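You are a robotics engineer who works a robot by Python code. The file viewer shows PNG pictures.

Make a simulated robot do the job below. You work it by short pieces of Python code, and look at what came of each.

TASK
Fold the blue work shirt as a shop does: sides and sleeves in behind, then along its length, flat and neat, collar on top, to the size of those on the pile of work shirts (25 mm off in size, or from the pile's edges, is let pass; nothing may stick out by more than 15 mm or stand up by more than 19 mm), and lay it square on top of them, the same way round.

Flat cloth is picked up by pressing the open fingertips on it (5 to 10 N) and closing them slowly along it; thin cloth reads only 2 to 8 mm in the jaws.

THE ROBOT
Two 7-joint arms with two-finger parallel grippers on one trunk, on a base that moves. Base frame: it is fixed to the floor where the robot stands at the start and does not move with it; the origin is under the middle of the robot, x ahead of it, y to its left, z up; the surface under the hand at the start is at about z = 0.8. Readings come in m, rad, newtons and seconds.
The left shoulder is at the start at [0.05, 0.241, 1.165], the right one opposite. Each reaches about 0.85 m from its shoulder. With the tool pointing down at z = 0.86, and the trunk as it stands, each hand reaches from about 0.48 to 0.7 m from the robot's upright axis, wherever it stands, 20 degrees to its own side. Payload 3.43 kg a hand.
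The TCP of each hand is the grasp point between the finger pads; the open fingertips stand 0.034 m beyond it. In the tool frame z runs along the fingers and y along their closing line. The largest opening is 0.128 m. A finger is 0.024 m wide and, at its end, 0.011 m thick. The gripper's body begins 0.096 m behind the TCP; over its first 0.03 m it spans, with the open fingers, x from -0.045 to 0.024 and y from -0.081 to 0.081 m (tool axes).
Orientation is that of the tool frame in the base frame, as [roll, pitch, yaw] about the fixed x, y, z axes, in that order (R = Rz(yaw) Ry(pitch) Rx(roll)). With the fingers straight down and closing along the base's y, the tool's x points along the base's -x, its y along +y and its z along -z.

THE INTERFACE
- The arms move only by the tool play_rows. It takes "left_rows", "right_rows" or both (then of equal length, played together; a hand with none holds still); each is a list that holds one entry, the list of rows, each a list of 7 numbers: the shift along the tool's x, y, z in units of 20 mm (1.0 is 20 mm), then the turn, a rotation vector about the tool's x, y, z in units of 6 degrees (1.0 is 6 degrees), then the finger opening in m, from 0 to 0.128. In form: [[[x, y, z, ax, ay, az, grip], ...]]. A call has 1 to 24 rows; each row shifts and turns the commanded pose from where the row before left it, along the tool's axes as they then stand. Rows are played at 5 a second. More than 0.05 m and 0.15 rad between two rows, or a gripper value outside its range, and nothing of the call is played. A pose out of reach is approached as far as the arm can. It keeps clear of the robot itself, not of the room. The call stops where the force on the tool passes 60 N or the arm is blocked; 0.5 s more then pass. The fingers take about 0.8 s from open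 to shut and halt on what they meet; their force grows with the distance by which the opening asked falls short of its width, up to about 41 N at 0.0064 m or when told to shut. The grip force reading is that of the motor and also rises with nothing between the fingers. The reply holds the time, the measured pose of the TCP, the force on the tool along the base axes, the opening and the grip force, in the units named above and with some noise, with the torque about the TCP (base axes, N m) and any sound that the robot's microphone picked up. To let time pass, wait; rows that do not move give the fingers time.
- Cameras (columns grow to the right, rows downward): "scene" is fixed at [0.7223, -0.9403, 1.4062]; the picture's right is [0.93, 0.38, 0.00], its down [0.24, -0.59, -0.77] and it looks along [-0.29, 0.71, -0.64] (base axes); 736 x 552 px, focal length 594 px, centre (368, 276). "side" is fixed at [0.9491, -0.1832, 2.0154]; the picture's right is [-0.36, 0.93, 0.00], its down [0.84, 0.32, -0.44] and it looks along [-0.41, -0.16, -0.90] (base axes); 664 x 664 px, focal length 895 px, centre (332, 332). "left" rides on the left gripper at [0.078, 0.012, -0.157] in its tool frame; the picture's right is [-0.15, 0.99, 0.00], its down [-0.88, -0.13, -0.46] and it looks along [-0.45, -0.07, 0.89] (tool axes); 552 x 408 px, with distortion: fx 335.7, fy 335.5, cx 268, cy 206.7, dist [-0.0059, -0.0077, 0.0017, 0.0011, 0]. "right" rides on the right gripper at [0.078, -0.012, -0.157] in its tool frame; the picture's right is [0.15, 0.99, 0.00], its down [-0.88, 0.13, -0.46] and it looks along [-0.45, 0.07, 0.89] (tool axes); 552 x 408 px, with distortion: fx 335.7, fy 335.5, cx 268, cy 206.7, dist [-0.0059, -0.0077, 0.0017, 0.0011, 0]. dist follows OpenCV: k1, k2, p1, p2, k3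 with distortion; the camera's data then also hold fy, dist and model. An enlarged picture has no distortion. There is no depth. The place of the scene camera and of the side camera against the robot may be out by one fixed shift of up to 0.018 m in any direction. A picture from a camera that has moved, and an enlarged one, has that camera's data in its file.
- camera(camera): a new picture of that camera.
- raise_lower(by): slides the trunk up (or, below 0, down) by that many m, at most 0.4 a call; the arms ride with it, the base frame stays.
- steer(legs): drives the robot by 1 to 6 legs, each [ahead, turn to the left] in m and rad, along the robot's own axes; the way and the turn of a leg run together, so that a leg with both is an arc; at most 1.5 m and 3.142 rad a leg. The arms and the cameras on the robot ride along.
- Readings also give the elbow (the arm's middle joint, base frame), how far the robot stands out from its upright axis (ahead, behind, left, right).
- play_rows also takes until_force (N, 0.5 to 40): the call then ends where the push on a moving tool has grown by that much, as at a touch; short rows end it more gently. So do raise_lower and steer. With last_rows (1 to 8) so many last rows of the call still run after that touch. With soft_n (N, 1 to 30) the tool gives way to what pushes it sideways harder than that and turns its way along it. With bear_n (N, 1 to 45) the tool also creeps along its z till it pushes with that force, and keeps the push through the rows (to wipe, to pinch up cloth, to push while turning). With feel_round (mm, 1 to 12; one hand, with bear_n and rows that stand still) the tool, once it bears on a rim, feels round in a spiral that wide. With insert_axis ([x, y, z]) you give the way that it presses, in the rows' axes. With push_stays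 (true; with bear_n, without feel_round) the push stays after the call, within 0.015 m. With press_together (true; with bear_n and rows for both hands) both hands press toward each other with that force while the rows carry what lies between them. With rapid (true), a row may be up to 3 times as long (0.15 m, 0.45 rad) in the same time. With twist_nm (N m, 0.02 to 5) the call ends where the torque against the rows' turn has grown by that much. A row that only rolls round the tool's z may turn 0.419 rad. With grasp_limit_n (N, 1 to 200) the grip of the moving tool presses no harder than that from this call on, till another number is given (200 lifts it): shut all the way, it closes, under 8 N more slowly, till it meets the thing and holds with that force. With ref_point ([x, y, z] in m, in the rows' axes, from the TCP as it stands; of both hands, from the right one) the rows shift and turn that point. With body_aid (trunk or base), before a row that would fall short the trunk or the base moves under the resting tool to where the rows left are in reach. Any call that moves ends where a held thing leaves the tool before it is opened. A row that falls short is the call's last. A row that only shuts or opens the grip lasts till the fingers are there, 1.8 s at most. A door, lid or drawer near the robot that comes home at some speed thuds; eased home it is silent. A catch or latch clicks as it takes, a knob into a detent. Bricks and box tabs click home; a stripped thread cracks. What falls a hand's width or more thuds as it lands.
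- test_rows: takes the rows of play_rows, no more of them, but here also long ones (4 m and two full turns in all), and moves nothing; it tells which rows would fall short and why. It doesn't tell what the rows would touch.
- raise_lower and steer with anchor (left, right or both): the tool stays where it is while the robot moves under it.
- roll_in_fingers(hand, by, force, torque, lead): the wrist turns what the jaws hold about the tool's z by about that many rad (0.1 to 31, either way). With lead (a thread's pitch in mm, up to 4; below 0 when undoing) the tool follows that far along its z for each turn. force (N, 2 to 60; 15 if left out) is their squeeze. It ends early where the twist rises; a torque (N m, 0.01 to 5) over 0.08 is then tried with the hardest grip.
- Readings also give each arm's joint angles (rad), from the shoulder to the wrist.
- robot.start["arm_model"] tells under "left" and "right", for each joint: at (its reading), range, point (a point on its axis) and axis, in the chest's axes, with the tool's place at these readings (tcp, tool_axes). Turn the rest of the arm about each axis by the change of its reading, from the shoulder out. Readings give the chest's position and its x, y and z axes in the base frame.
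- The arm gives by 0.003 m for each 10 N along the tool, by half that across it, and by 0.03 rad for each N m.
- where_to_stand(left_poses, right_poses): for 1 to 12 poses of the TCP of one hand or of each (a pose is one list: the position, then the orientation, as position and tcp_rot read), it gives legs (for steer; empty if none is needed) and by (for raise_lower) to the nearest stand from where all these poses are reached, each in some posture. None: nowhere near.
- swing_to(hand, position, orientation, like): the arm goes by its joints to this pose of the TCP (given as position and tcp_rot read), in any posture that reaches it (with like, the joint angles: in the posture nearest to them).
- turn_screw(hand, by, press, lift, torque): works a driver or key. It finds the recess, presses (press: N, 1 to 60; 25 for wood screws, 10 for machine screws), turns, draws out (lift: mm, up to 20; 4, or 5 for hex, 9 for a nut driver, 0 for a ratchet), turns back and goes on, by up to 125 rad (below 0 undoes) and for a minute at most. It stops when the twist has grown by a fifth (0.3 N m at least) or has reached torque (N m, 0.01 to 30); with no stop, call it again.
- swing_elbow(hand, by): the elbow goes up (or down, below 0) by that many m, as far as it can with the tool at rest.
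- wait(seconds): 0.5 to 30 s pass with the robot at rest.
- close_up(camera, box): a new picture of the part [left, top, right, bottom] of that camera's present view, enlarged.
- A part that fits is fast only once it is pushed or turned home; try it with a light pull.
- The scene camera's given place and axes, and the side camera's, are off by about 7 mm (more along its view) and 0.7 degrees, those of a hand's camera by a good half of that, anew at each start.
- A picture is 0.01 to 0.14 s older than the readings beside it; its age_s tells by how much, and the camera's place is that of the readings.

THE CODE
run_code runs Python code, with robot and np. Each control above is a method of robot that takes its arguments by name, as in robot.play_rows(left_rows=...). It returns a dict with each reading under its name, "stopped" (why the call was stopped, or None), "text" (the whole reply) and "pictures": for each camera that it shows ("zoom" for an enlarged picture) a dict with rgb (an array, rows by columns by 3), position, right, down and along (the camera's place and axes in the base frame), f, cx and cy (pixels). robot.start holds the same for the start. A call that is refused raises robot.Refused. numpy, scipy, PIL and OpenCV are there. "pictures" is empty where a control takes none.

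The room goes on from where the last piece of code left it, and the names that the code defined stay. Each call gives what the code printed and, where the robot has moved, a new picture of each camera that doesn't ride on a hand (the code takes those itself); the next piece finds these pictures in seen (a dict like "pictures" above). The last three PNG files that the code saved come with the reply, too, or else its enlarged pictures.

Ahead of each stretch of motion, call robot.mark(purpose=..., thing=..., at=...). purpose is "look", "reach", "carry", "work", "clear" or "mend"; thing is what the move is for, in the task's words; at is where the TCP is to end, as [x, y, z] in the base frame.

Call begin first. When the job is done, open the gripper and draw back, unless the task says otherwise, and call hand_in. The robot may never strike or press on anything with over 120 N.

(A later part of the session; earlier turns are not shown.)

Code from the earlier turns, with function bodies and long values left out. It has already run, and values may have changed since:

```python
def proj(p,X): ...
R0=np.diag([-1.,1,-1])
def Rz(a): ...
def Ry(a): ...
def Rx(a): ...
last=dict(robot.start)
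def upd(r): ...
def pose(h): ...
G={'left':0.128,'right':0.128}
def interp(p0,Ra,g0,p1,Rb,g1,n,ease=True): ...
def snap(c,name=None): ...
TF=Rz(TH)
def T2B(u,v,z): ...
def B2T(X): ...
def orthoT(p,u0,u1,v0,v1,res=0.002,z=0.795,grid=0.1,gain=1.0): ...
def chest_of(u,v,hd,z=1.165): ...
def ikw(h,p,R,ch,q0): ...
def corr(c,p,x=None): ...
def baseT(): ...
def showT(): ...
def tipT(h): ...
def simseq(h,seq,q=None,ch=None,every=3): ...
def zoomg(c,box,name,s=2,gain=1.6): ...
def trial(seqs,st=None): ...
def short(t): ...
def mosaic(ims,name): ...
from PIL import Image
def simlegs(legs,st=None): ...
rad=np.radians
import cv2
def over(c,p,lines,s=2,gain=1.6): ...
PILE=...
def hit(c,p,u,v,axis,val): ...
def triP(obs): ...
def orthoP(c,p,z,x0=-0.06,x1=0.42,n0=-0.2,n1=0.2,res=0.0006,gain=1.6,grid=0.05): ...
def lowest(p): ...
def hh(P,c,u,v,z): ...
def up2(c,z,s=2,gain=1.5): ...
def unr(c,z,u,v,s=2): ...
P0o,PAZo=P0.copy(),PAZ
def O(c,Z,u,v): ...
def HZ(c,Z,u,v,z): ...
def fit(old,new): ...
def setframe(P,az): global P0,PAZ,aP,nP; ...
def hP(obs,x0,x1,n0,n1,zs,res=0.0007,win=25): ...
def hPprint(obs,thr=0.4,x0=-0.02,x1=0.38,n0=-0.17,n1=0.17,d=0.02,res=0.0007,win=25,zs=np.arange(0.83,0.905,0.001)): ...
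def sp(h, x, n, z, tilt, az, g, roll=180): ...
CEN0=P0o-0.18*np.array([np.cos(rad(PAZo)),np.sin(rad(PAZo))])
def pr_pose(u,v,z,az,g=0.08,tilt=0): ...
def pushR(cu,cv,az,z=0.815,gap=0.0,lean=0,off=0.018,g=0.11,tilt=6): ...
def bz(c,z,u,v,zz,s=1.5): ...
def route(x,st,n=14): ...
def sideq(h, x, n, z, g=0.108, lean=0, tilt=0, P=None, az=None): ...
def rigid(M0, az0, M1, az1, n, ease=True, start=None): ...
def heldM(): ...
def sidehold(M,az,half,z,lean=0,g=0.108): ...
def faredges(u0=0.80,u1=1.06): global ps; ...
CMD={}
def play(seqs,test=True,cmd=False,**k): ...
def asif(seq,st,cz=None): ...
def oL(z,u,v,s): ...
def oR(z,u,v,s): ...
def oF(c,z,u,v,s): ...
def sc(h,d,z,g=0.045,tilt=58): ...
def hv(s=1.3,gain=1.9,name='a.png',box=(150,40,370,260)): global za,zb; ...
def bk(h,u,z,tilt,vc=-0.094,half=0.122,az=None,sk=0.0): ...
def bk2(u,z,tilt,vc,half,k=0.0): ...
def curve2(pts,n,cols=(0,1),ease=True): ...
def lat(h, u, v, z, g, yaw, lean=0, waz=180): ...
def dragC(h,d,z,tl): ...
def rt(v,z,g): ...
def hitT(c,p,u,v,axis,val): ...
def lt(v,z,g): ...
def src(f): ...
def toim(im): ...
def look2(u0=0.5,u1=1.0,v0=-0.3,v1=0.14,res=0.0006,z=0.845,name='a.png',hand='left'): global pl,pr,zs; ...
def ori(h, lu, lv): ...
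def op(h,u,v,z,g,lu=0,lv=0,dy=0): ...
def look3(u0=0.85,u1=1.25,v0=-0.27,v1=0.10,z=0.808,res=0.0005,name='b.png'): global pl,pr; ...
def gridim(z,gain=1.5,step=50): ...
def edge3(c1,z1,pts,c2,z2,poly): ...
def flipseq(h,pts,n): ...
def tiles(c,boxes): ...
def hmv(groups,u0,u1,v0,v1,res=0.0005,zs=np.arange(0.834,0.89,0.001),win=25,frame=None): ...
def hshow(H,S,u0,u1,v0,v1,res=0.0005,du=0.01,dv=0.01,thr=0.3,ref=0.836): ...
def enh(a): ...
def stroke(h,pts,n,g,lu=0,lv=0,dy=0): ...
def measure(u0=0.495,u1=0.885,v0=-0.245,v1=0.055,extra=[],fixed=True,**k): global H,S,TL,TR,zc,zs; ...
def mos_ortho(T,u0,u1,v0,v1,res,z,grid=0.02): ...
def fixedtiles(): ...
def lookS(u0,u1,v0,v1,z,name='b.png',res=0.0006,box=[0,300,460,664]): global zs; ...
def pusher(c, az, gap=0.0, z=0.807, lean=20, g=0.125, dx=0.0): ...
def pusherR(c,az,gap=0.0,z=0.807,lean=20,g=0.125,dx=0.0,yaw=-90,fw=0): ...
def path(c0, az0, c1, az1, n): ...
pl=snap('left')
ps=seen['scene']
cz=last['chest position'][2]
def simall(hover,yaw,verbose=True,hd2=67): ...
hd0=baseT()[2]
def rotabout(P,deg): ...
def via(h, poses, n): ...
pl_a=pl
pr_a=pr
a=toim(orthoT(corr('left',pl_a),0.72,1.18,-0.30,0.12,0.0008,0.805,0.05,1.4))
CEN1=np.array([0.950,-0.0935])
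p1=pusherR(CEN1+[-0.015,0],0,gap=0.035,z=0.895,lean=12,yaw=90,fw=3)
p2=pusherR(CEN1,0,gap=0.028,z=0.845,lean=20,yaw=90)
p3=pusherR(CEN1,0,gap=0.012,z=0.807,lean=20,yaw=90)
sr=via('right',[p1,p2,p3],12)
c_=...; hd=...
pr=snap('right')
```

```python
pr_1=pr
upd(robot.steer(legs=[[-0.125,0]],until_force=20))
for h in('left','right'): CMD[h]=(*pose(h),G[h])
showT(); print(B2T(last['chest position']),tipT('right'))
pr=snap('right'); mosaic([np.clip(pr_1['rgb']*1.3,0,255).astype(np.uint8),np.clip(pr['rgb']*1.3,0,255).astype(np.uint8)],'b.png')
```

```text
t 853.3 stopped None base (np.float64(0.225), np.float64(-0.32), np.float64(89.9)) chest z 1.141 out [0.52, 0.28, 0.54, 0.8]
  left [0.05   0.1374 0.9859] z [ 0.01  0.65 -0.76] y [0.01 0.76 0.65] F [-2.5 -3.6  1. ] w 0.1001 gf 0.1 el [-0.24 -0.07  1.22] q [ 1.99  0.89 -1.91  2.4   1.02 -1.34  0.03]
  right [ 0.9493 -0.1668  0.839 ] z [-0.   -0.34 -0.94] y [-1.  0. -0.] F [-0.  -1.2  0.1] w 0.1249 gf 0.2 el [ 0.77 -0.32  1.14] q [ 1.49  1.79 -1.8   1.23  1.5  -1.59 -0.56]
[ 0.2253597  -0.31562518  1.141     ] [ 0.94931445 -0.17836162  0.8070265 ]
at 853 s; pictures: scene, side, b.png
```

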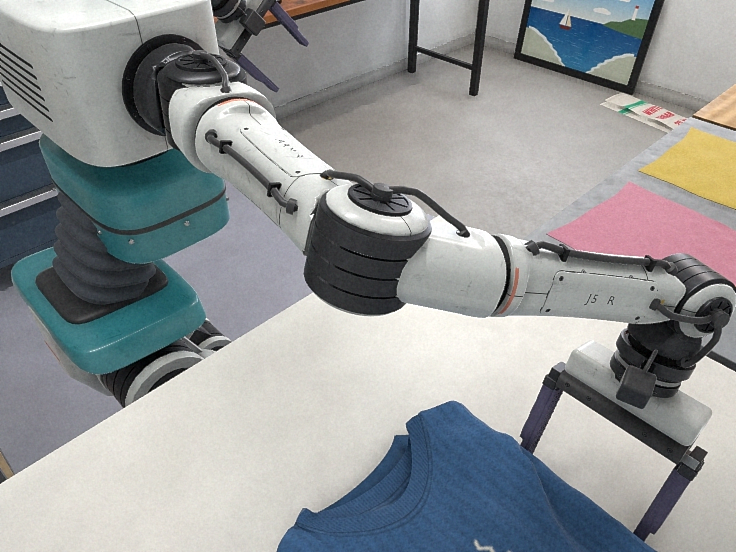

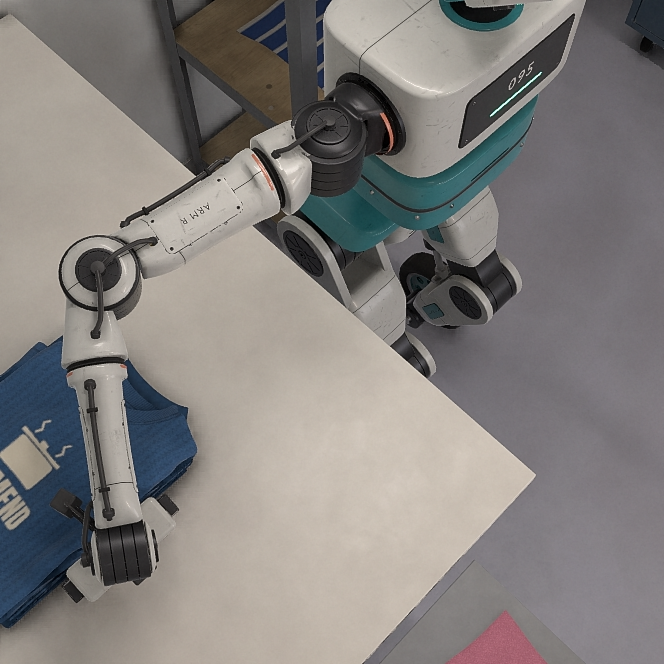

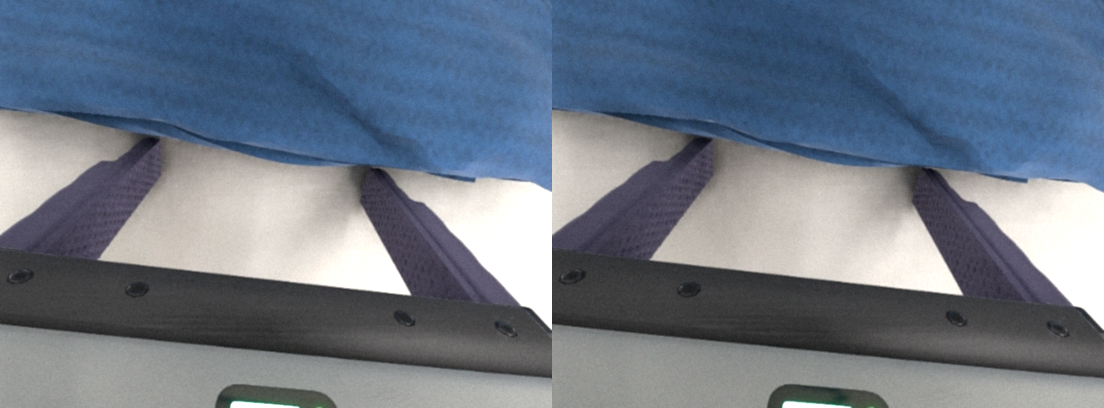

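```python
tp=tipT('right'); c=np.array([0.943,tp[1]-0.1498]); DX=tp[0]-c[0]; print(c,DX)
err,s0,cs,azs=path(c,0,CEN0,12.7,24); print(err,s0)
seq=[pusherR(c_,a_,yaw=90,dx=DX) for c_,a_ in zip(cs,azs)]
print(short(trial({'right':seq})))
simseq('right',seq,every=4)
b=B2T(last['chest position'])
for hd2 in(80,72,65):
    print(hd2,short(trial({'right':[pusherR(c,0,yaw=90,dx=DX)]+seq[1:]},(b[0],b[1],hd2))))
simlegs([[0,np.radians(-20)]],(b[0],b[1],90))
```

```text
[ 0.943      -0.32816162] 0.006314454401701308
0.00010382934702002355 0.03500000000000081
every row is in reach
right 0 [ 0.949 -0.188  0.839] [ 1.49  1.85 -1.79  1.27  1.49 -1.58 -0.57] 0.0 el [ 0.77 -0.33  1.14]
right 4 [ 0.945 -0.275  0.839] [ 1.46  2.09 -1.8   1.43  1.44 -1.53 -0.68] 0.0 el [ 0.75 -0.4   1.15]
right 8 [ 0.944 -0.365  0.839] [ 1.44  2.29 -1.83  1.48  1.41 -1.45 -0.86] 0.0 el [ 0.71 -0.46  1.16]
right 12 [ 0.946 -0.452  0.839] [ 1.45  2.44 -1.87  1.42  1.4  -1.36 -1.09] 0.0 el [ 0.68 -0.49  1.16]
right 16 [ 0.952 -0.539  0.839] [ 1.48  2.53 -1.91  1.26  1.41 -1.28 -1.36] 0.0 el [ 0.66 -0.51  1.16]
right 20 [ 0.961 -0.628  0.839] [ 1.54  2.53 -1.94  0.94  1.47 -1.21 -1.71] 0.0001 el [ 0.66 -0.51  1.14]
right 23 [ 0.97  -0.694  0.839] [ 1.66  2.41 -1.94  0.46  1.51 -1.19 -2.1 ] 0.0001 el [ 0.69 -0.48  1.11]
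80 every row is in reach
72 every row is in reach
65 every row is in reach
[ 0.225 -0.316 70.   ] table 0.022 post 0.328 shoulder 0.418
at 853 s; pictures: scene, side
```

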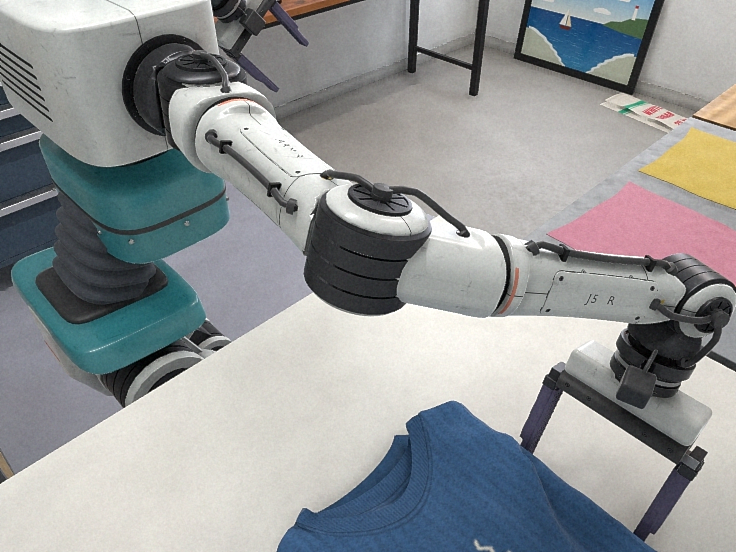

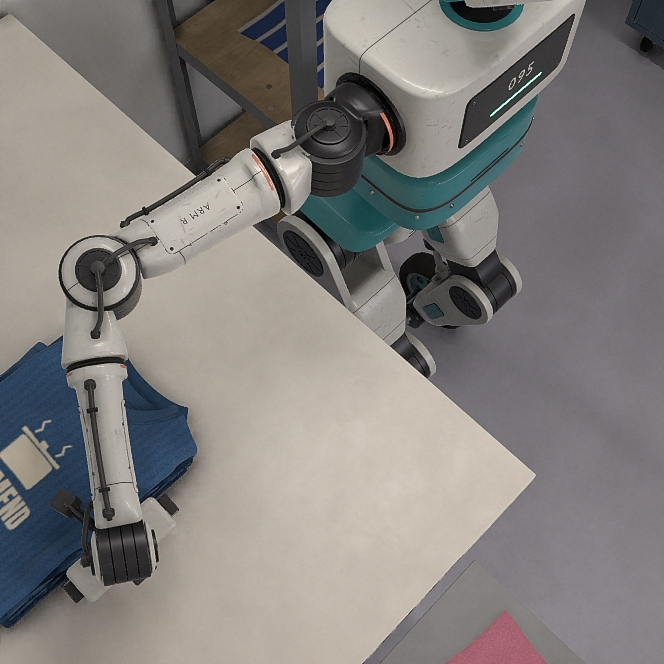

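```python
err,s0,CS,AZS=path(c,0,CEN0,12.7,200); CS=np.vstack([c,CS]); AZS=np.r_[0,AZS]
def pathseq(s_a,s_b,n,dx):
    s=np.arange(1,n+1)/n; s=s_a+(s_b-s_a)*(0.5*s+0.5*(3*s*s-2*s**3)); k=np.linspace(0,1,len(CS))
    return [pusherR([np.interp(t,k,CS[:,0]),np.interp(t,k,CS[:,1])],np.interp(t,k,AZS),yaw=90,dx=dx) for t in s]
seq=pathseq(0,0.46,20,DX)
pr_2=pr
robot.mark(purpose='carry',thing='pile of work shirts with the folded shirt, back to its place',at=list(np.round(seq[-1][0],3)))
play({'right':seq},cmd=True)
showT(); print(tipT('right'))
pr=snap('right'); mosaic([np.clip(pr_2['rgb']*1.3,0,255).astype(np.uint8),np.clip(pr['rgb']*1.3,0,255).astype(np.uint8)],'b.png')
```

```text
t 857.7 stopped None base (np.float64(0.225), np.float64(-0.32), np.float64(89.9)) chest z 1.1409 out [0.52, 0.28, 0.54, 0.8]
  left [0.0497 0.1372 0.986 ] z [ 0.01  0.65 -0.76] y [0.01 0.76 0.65] F [-2.3 -3.2  0.9] w 0.1001 gf 0.0 el [-0.24 -0.07  1.22] q [ 1.99  0.89 -1.91  2.4   1.03 -1.34  0.03]
  right [ 0.9442 -0.4098  0.8398] z [ 0.03 -0.34 -0.94] y [-1.   -0.09  0.  ] F [-0.4 -0.6  1.4] w 0.1249 gf 0.0 el [ 0.7  -0.48  1.16] q [ 1.43  2.37 -1.85  1.46  1.42 -1.4  -0.97]
[ 0.94517681 -0.42130719  0.8078267 ]
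at 858 s; pictures: scene, side, b.png
```

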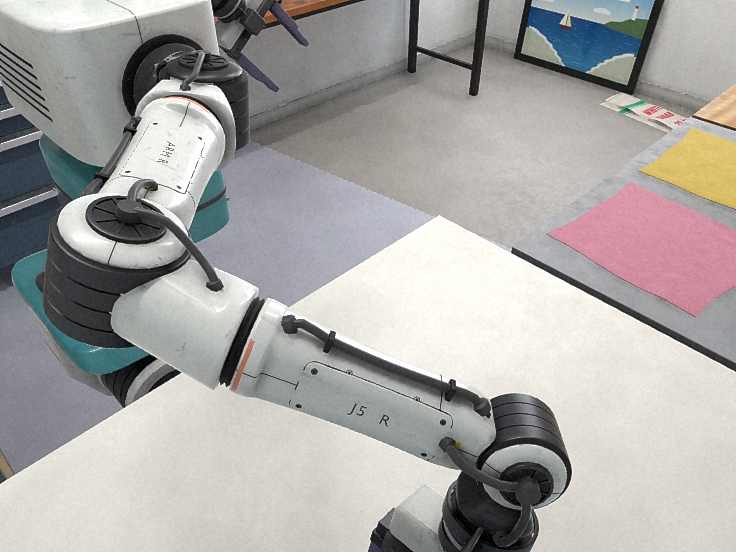

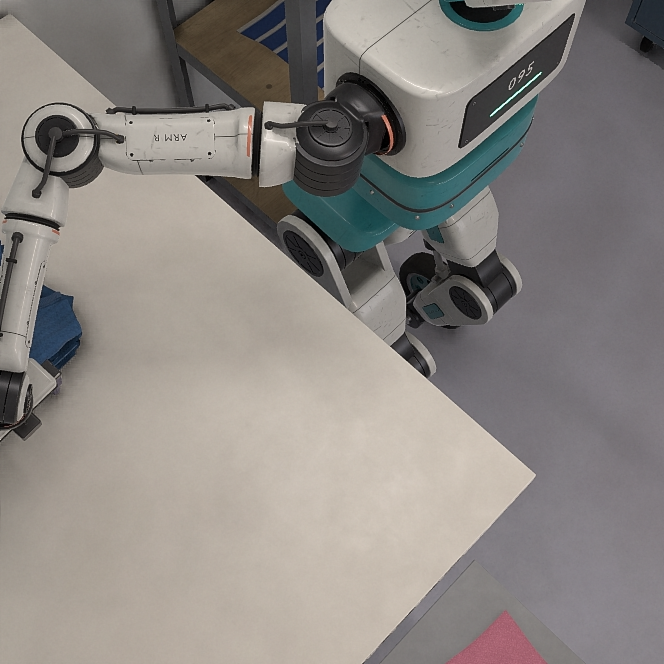

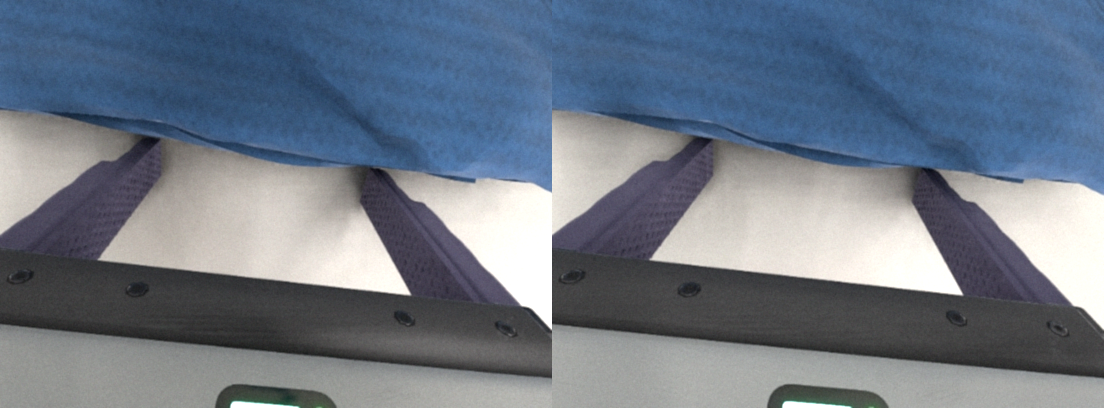

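```python
def camlook(x,n,z,tilt,yaw=90,g=0.128,fw=0):
    # right hand with its camera at pile-frame (x,n,z) ; tilt: lean of the tool (wrist outward to the left >0)
    R=TF@Rz(PAZo)@Ry(-fw)@Rx(-tilt)@Rz(yaw)@R0
    q=np.array(P0o)-x*np.array([np.cos(rad(PAZo)),np.sin(rad(PAZo))])+n*np.array([-np.sin(rad(PAZo)),np.cos(rad(PAZo))])
    return T2B(q[0],q[1],z)-R@np.array([0.078,-0.012,-0.157]),R,g
seq2=pathseq(0.46,1,20,DX-0.002)
for hd2 in(60,50,40):
    q=np.array(last['right_joint angles']); P=CMD['right']
    for hd in np.linspace(90,hd2,8):
        ch=chest_of(b[0],b[1],hd,cz); q,e,el=ikw('right',P[0],P[1],ch,q)
    print(hd2,'turned',q.round(2),round(e,4),el.round(2))
    for pp,RR,g in seq2: q,e,el=ikw('right',pp,RR,ch,q)
    print('   end',q.round(2),round(e,4),el.round(2))
    L=camlook(0.18,0.0,1.22,30)
    for pp,RR,g in interp(*seq2[-1],*L,10): q,e,el=ikw('right',pp,RR,ch,q)
    print('   look',B2T(L[0]).round(3),q.round(2),round(e,4),el.round(2))
    simlegs([[0,np.radians(hd2-90)]],(b[0],b[1],90))
```

```text
60 turned [ 1.46  1.59 -1.72  1.42  1.37 -1.56 -0.77] 0.0001 [ 0.73 -0.54  1.14]
   end [ 1.46  1.97 -1.85  1.07  1.43 -1.25 -1.57] 0.0002 [ 0.66 -0.63  1.15]
   look [ 0.99  -0.866  1.045] [ 0.74  1.8  -0.79  0.13  1.25 -1.33 -2.34] 0.0112 [ 0.71 -0.57  1.19]
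[ 0.225 -0.316 60.   ] table 0.022 post 0.328 shoulder 0.383
50 turned [ 1.47  1.29 -1.7   1.29  1.36 -1.59 -0.77] 0.0001 [ 0.73 -0.54  1.13]
   end [ 1.43  1.72 -1.77  1.07  1.39 -1.3  -1.5 ] 0.0002 [ 0.66 -0.65  1.14]
   look [ 0.99  -0.866  1.045] [ 2.25  1.4  -0.88  0.13 -0.17 -1.42 -2.35] 0.0063 [ 0.7  -0.59  1.19]
[ 0.225 -0.316 50.   ] table 0.022 post 0.328 shoulder 0.345
40 turned [ 1.47  0.96 -1.69  1.09  1.35 -1.61 -0.82] 0.0 [ 0.72 -0.53  1.12]
   end [ 1.44  1.43 -1.72  0.98  1.36 -1.35 -1.48] 0.0002 [ 0.66 -0.66  1.13]
   look [ 0.99  -0.866  1.045] [ 2.    1.15 -1.67  0.05  0.87 -1.38 -2.26] 0.0088 [ 0.7  -0.59  1.2 ]
[ 0.225 -0.316 40.   ] table 0.022 post 0.328 shoulder 0.305
at 858 s; pictures: none, as the robot has not moved
```

```python
pr_3=pr
upd(robot.steer(legs=[[0,float(np.radians(-38))]],anchor='right'))
CMD['left']=(*pose('left'),G['left']); CMD['right']=(*pose('right'),G['right'])
showT(); print(B2T(last['chest position']),tipT('right'))
pr=snap('right'); mosaic([np.clip(pr_3['rgb']*1.3,0,255).astype(np.uint8),np.clip(pr['rgb']*1.3,0,255).astype(np.uint8)],'b.png')
```

```text
t 863.8 stopped None base (np.float64(0.227), np.float64(-0.316), np.float64(52.2)) chest z 1.1432 out [0.52, 0.28, 0.54, 0.69]
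  left [0.3644 0.1497 0.9859] z [ 0.4   0.5  -0.77] y [0.47 0.6  0.64] F [-0.9  0.6  0. ] w 0.1001 gf 0.0 el [0.01 0.17 1.22] q [ 1.98  0.88 -1.9   2.4   1.02 -1.34  0.03]
  right [ 0.9449 -0.4065  0.8393] z [ 0.03 -0.34 -0.94] y [-0.99 -0.1   0.  ] F [-1.4 -1.1  0.5] w 0.1249 gf 0.0 el [ 0.74 -0.54  1.13] q [ 1.41  1.34 -1.64  1.32  1.35 -1.6  -0.77]
[ 0.22548172 -0.31589925  1.1432    ] [ 0.94607345 -0.41820386  0.80739649]
at 864 s; pictures: scene, side, b.png
```

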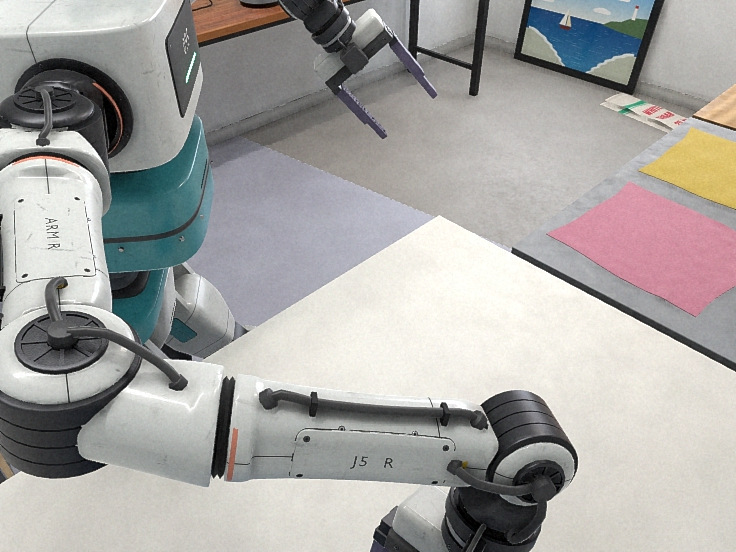

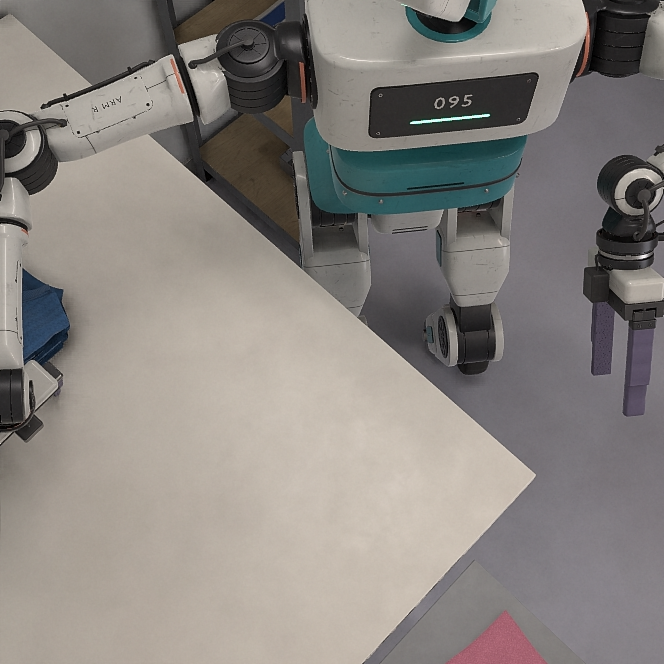

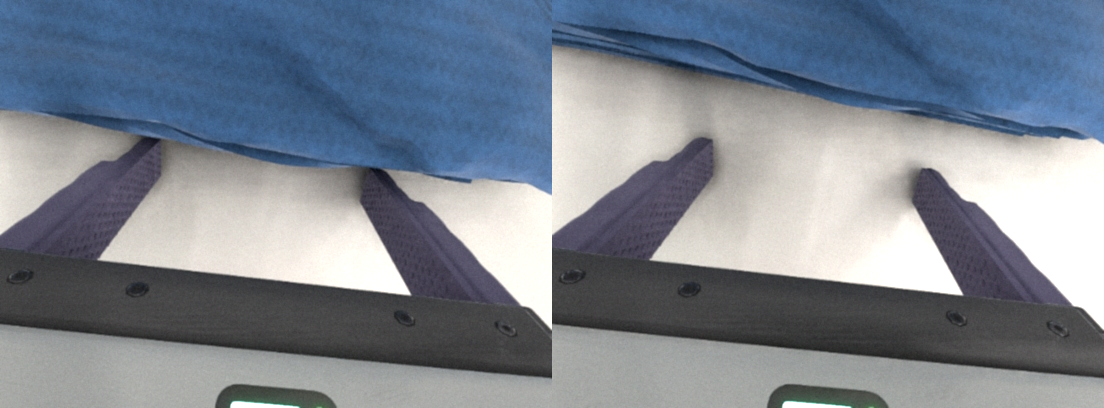

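```python
def orthoG(c,p,u0,u1,v0,v1,z,res=0.0005):
    us=np.arange(u1,u0,-res); vs=np.arange(v1,v0,-res); U,V=np.meshgrid(us,vs,indexing='ij')
    W=np.stack([U,V,np.full(U.shape,z)],-1)@TF.T; uv=proj(corr(c,p),W).astype(np.float32)
    return cv2.remap(p['rgb'],uv[...,0],uv[...,1],cv2.INTER_LINEAR)
a=toim(orthoT(corr('right',pr_3),0.78,1.14,-0.56,-0.38,0.0004,0.845,0.05,1.6))
c_=toim(orthoT(corr('right',pr),0.78,1.14,-0.56,-0.38,0.0004,0.845,0.05,1.6))
d_=toim(orthoT(corr('right',pr),0.78,1.14,-0.56,-0.38,0.0004,0.81,0.05,1.6))
mosaic([a,c_,d_],'b.png')
Image.fromarray(np.vstack([cv2.resize(np.clip(p['rgb'][:240]*1.5,0,255).astype(np.uint8),None,fx=2.4,fy=2.4,interpolation=cv2.INTER_CUBIC) for p in(pr_3,pr)])).save('c.png')
```

```text
at 864 s; pictures: b.png, c.png
```

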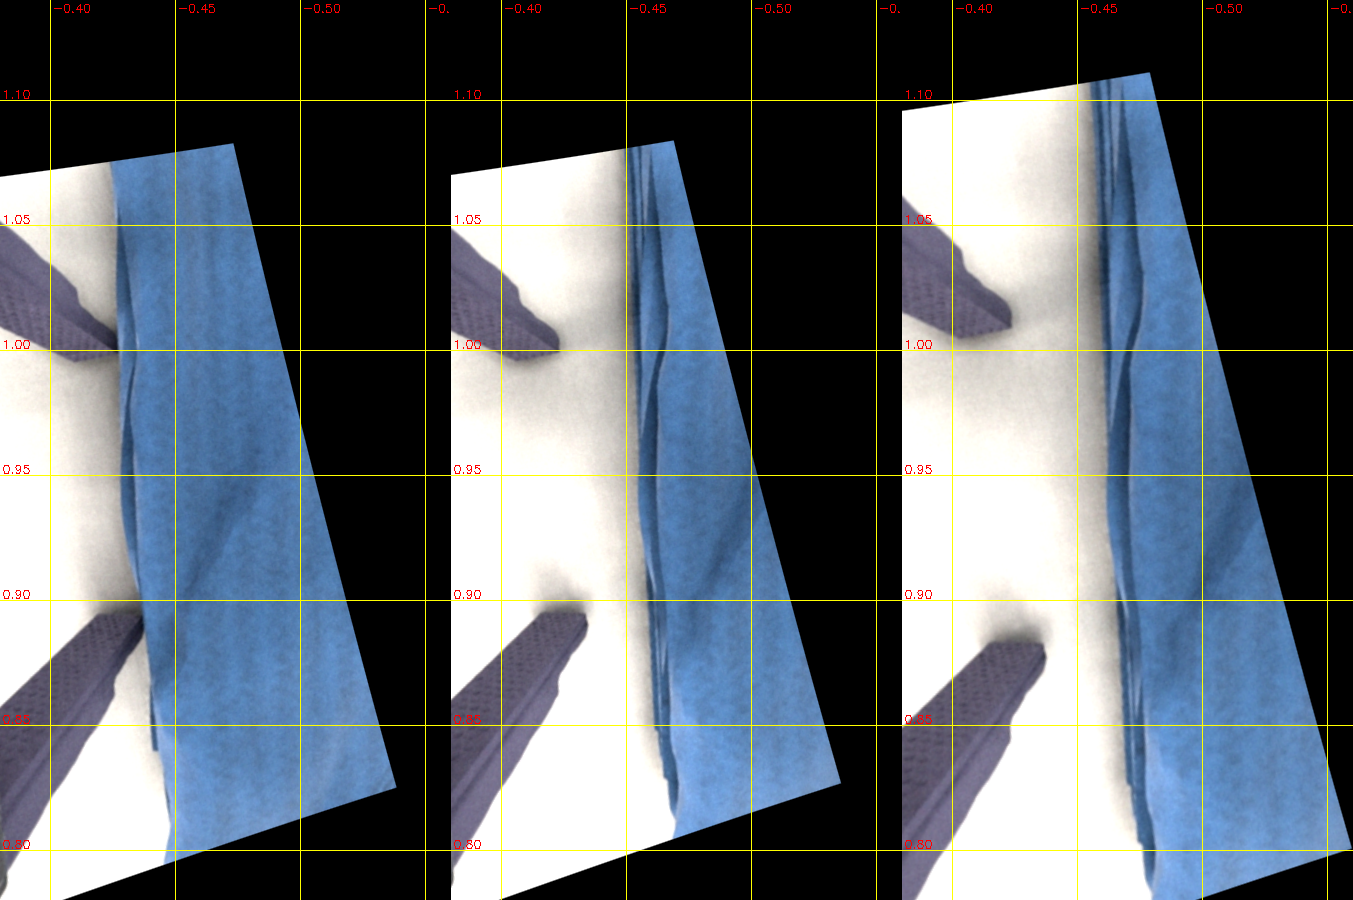

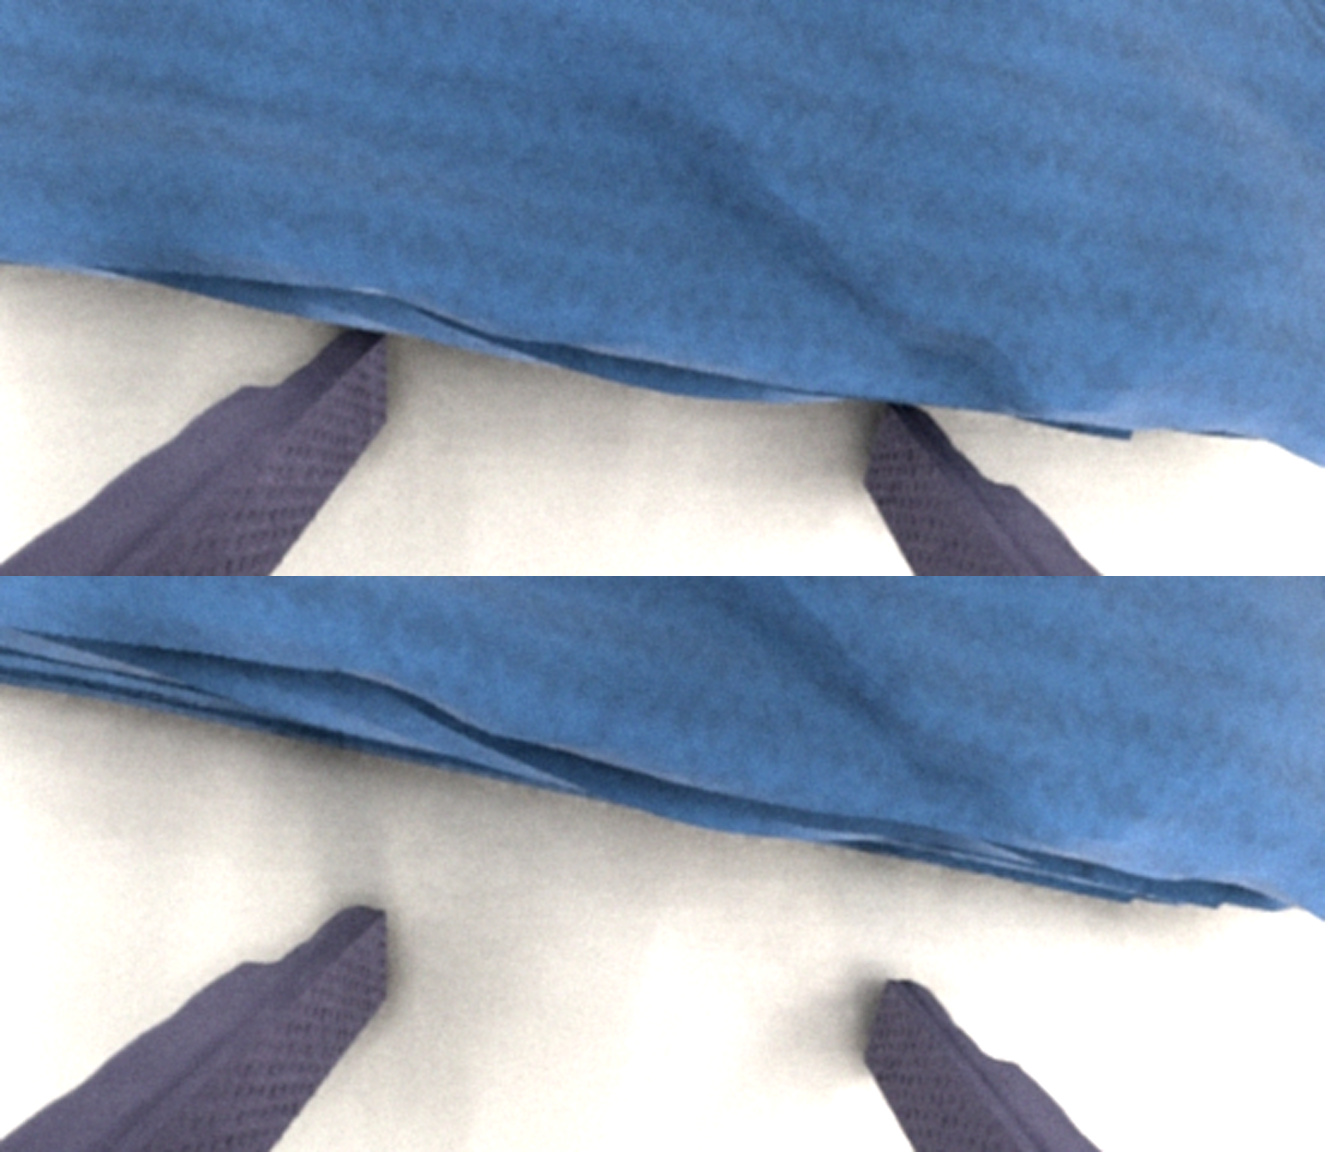

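```python
c=np.array([0.957,-0.601]); aH=np.array([np.cos(rad(12.7)),np.sin(rad(12.7))])
tgt=np.array(CEN0)-0.003*aH
err,s0,CS,AZS=path(c,3.0,tgt,12.7,200); print(err,s0,CS[-1])
pre_c=np.array([c+t*np.array([-np.sin(rad(3)),np.cos(rad(3))]) for t in np.linspace(0.03,0,24)])
CS=np.vstack([pre_c,CS]); AZS=np.r_[np.linspace(5.0,3.0,12),np.full(12,3.0),AZS]
seq=pathseq(0,1,24,0.0)
print(B2T(seq[0][0]+0.034*seq[0][1][:,2]).round(4), B2T(seq[-1][0]+0.034*seq[-1][1][:,2]).round(4))
print(short(trial({'right':seq})))
robot.mark(purpose='carry',thing='pile of work shirts with the folded shirt, back to its place',at=list(np.round(seq[-1][0],3)))
play({'right':seq},cmd=True)
showT(); print(tipT('right'))
pr_4=pr
pr=snap('right'); mosaic([np.clip(pr_3['rgb']*1.3,0,255).astype(np.uint8),np.clip(pr['rgb']*1.3,0,255).astype(np.uint8)],'b.png')
```

```text
9.525202194882176e-06 -0.2149999999999994 [ 0.99646765 -0.85323186]
[ 0.9452 -0.4284  0.807 ] [ 0.9635 -0.7071  0.807 ]
every row is in reach
t 869.0 stopped None base (np.float64(0.227), np.float64(-0.316), np.float64(52.2)) chest z 1.143 out [0.52, 0.28, 0.54, 0.88]
  left [0.3645 0.1496 0.9859] z [ 0.4   0.5  -0.77] y [0.47 0.6  0.64] F [-2.4  0.7  0. ] w 0.1001 gf 0.1 el [0.01 0.17 1.22] q [ 1.98  0.88 -1.9   2.4   1.02 -1.34  0.03]
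  right [ 0.9604 -0.6954  0.839 ] z [ 0.07 -0.33 -0.94] y [-0.98 -0.22  0.  ] F [-0.3  0.5  0.5] w 0.1249 gf 0.0 el [ 0.66 -0.65  1.15] q [ 1.34  1.8  -1.73  1.12  1.43 -1.26 -1.49]
[ 0.96290004 -0.7067503   0.80704973]
at 869 s; pictures: scene, side, b.png
```

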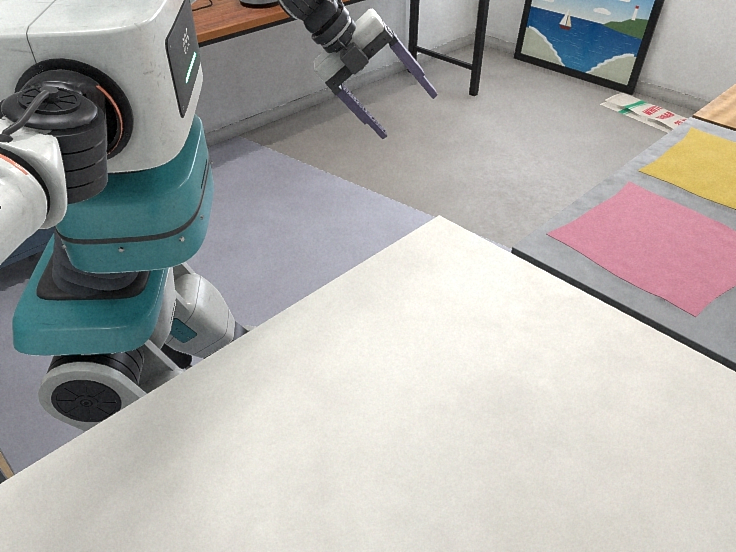

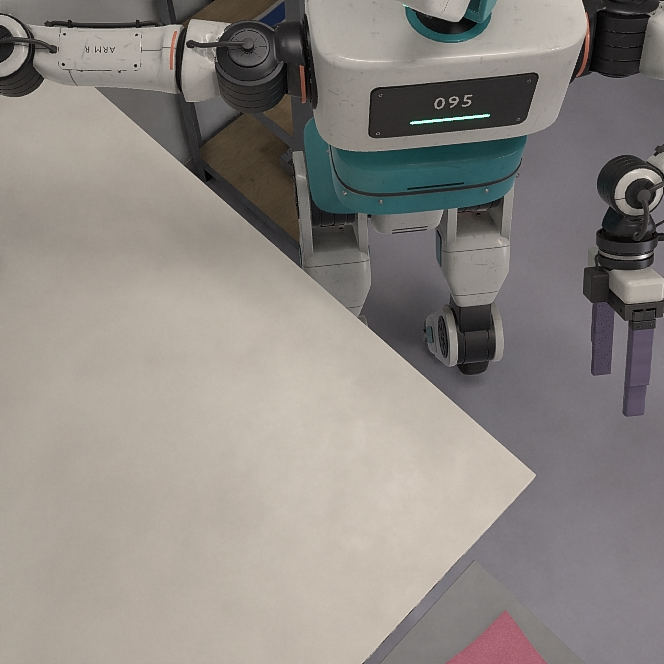

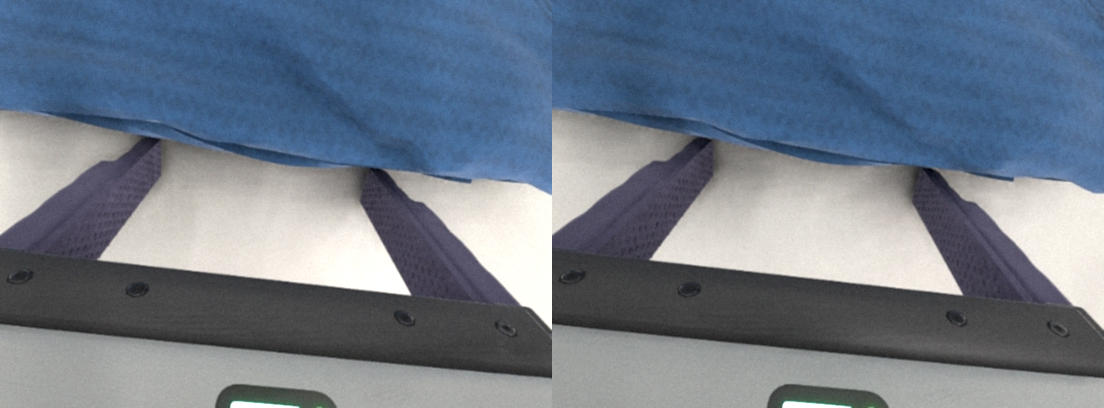

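```python
setframe(P0o,PAZo)
pr_5=pr
p1=pusherR(tgt,12.7,gap=0.018,z=0.825,yaw=90)
p2=pusherR(tgt,12.7,gap=0.022,z=0.90,lean=24,yaw=90)
L1=camlook(0.20,0.135,1.25,30,g=0.125)
sr=via('right',[p1,p2,L1],12)
print(short(trial({'right':sr}))); simseq('right',sr,every=6)
robot.mark(purpose='clear',thing='pile of work shirts with the folded shirt',at=list(np.round(L1[0],3)))
play({'right':sr},cmd=True)
showT()
F1=snap('right')
Image.fromarray(over('right',F1,[PILE])).save('a.png')
mosaic([orthoP('right',F1,0.81),orthoP('right',F1,0.855)],'b.png')
print(PILE)
```

```text
every row is in reach
right 0 [ 0.958 -0.684  0.848] [ 1.34  1.81 -1.69  1.16  1.4  -1.3  -1.45] 0.0 el [ 0.66 -0.65  1.15]
right 6 [ 0.953 -0.682  0.984] [ 1.37  1.86 -1.28  1.3   1.14 -1.73 -1.5 ] 0.0 el [ 0.64 -0.66  1.16]
right 11 [ 0.941 -0.739  1.075] [ 1.34  1.88 -0.98  1.19  0.94 -1.89 -1.76] 0.0 el [ 0.64 -0.67  1.17]
t 872.0 stopped None base (np.float64(0.227), np.float64(-0.316), np.float64(52.2)) chest z 1.1426 out [0.52, 0.28, 0.54, 0.89]
  left [0.3644 0.1495 0.986 ] z [ 0.4   0.5  -0.77] y [0.48 0.6  0.64] F [-3.4  0.9 -0.1] w 0.1001 gf 0.1 el [0.01 0.17 1.22] q [ 1.98  0.88 -1.9   2.4   1.02 -1.34  0.03]
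  right [ 0.9404 -0.7388  1.0752] z [ 0.11 -0.48 -0.87] y [-0.97 -0.22  0.  ] F [-1.2 -1.  -0.2] w 0.1249 gf 0.0 el [ 0.64 -0.67  1.17] q [ 1.34  1.88 -0.98  1.19  0.94 -1.9  -1.76]
([(0, 0.139, 0.826), (0, -0.139, 0.826), (0.32, -0.139, 0.826), (0.36, -0.078, 0.826), (0.36, 0.078, 0.826), (0.32, 0.139, 0.826), (0, 0.139, 0.826)], (255, 0, 0))
at 872 s; pictures: scene, side, a.png, b.png
```

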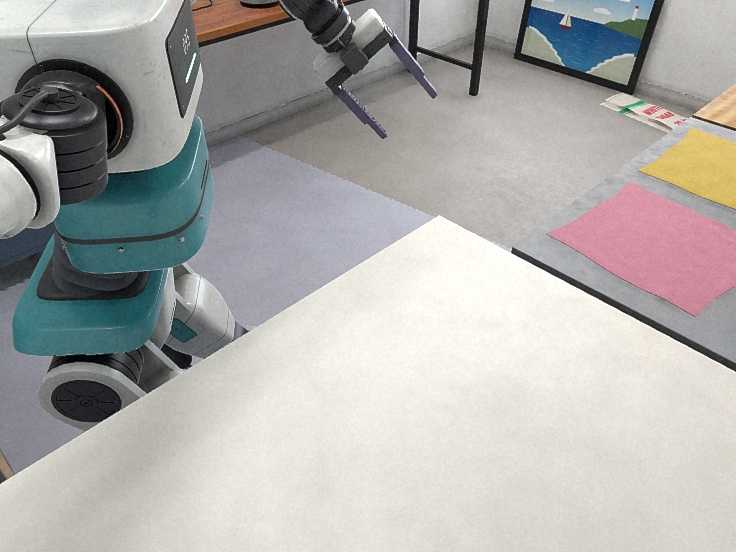

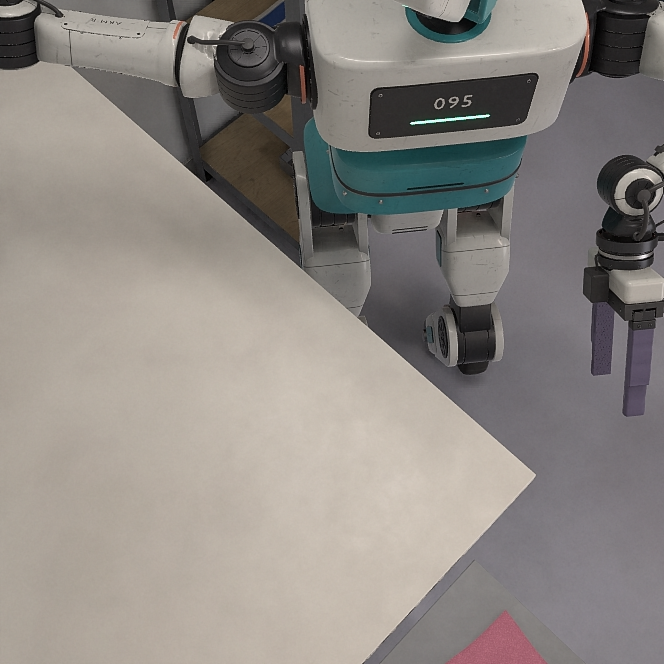

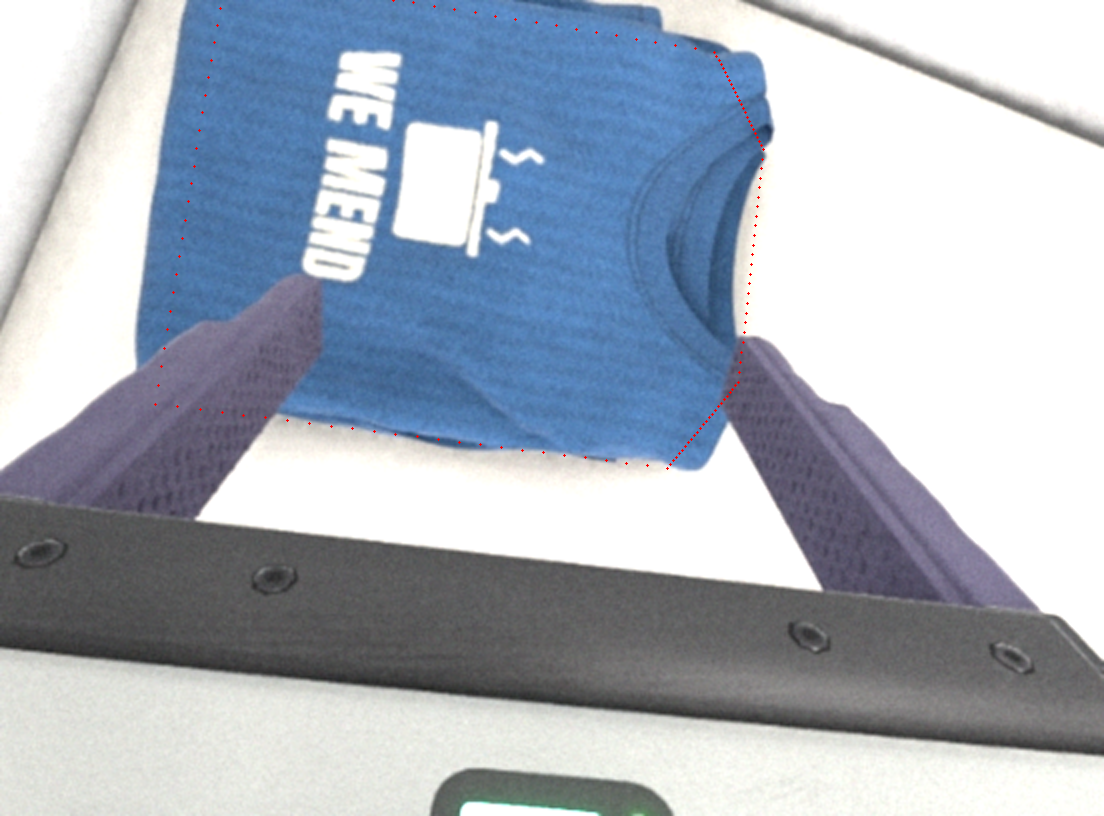

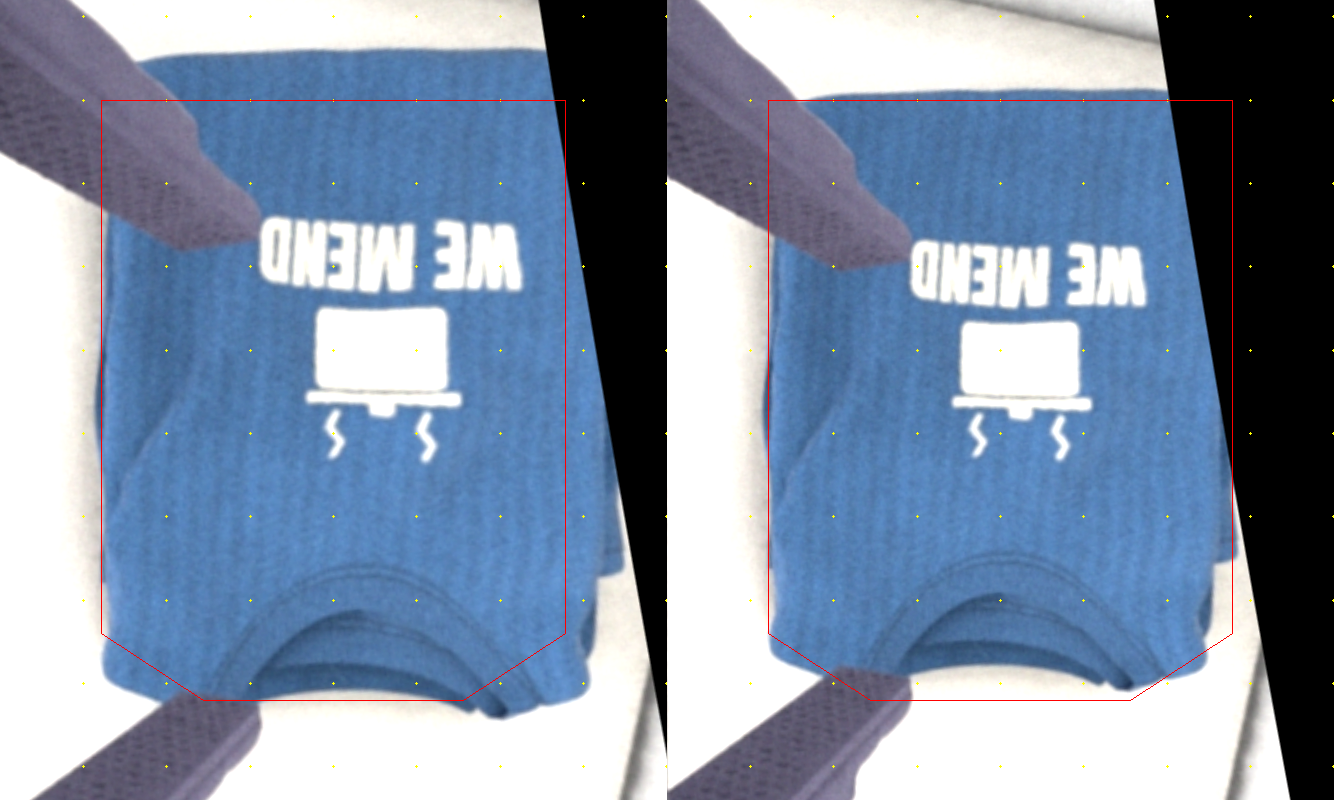

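```python
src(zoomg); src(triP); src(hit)
print(B2T(corr('right',pr_a)['position']), B2T(corr('right',F1)['position']))
Image.fromarray(cv2.resize(np.clip(pr_a['rgb']*1.5,0,255).astype(np.uint8),None,fx=2.4,fy=2.4,interpolation=cv2.INTER_CUBIC)).save('a.png')
Z1=robot.close_up(camera='right',box=[220,0,404,136])['pictures']['zoom']
Image.fromarray(cv2.resize(np.clip(Z1['rgb']*1.5,0,255).astype(np.uint8),None,fx=2,fy=2,interpolation=cv2.INTER_CUBIC)).save('b.png')
Image.fromarray(cv2.resize(np.clip(ps['rgb'][330:552,400:700]*1.3,0,255).astype(np.uint8),None,fx=4,fy=4,interpolation=cv2.INTER_CUBIC)).save('c.png')
```

```text
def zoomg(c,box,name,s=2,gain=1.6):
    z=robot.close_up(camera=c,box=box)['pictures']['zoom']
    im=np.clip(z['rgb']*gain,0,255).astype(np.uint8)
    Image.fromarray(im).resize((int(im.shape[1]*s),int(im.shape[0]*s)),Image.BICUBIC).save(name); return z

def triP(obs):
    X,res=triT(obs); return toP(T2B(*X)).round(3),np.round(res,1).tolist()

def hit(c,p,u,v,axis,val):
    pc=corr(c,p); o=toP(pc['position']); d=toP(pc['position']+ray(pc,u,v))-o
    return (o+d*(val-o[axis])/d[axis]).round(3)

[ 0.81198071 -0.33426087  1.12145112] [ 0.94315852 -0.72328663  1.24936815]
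at 872 s; pictures: a.png, b.png, c.png
```

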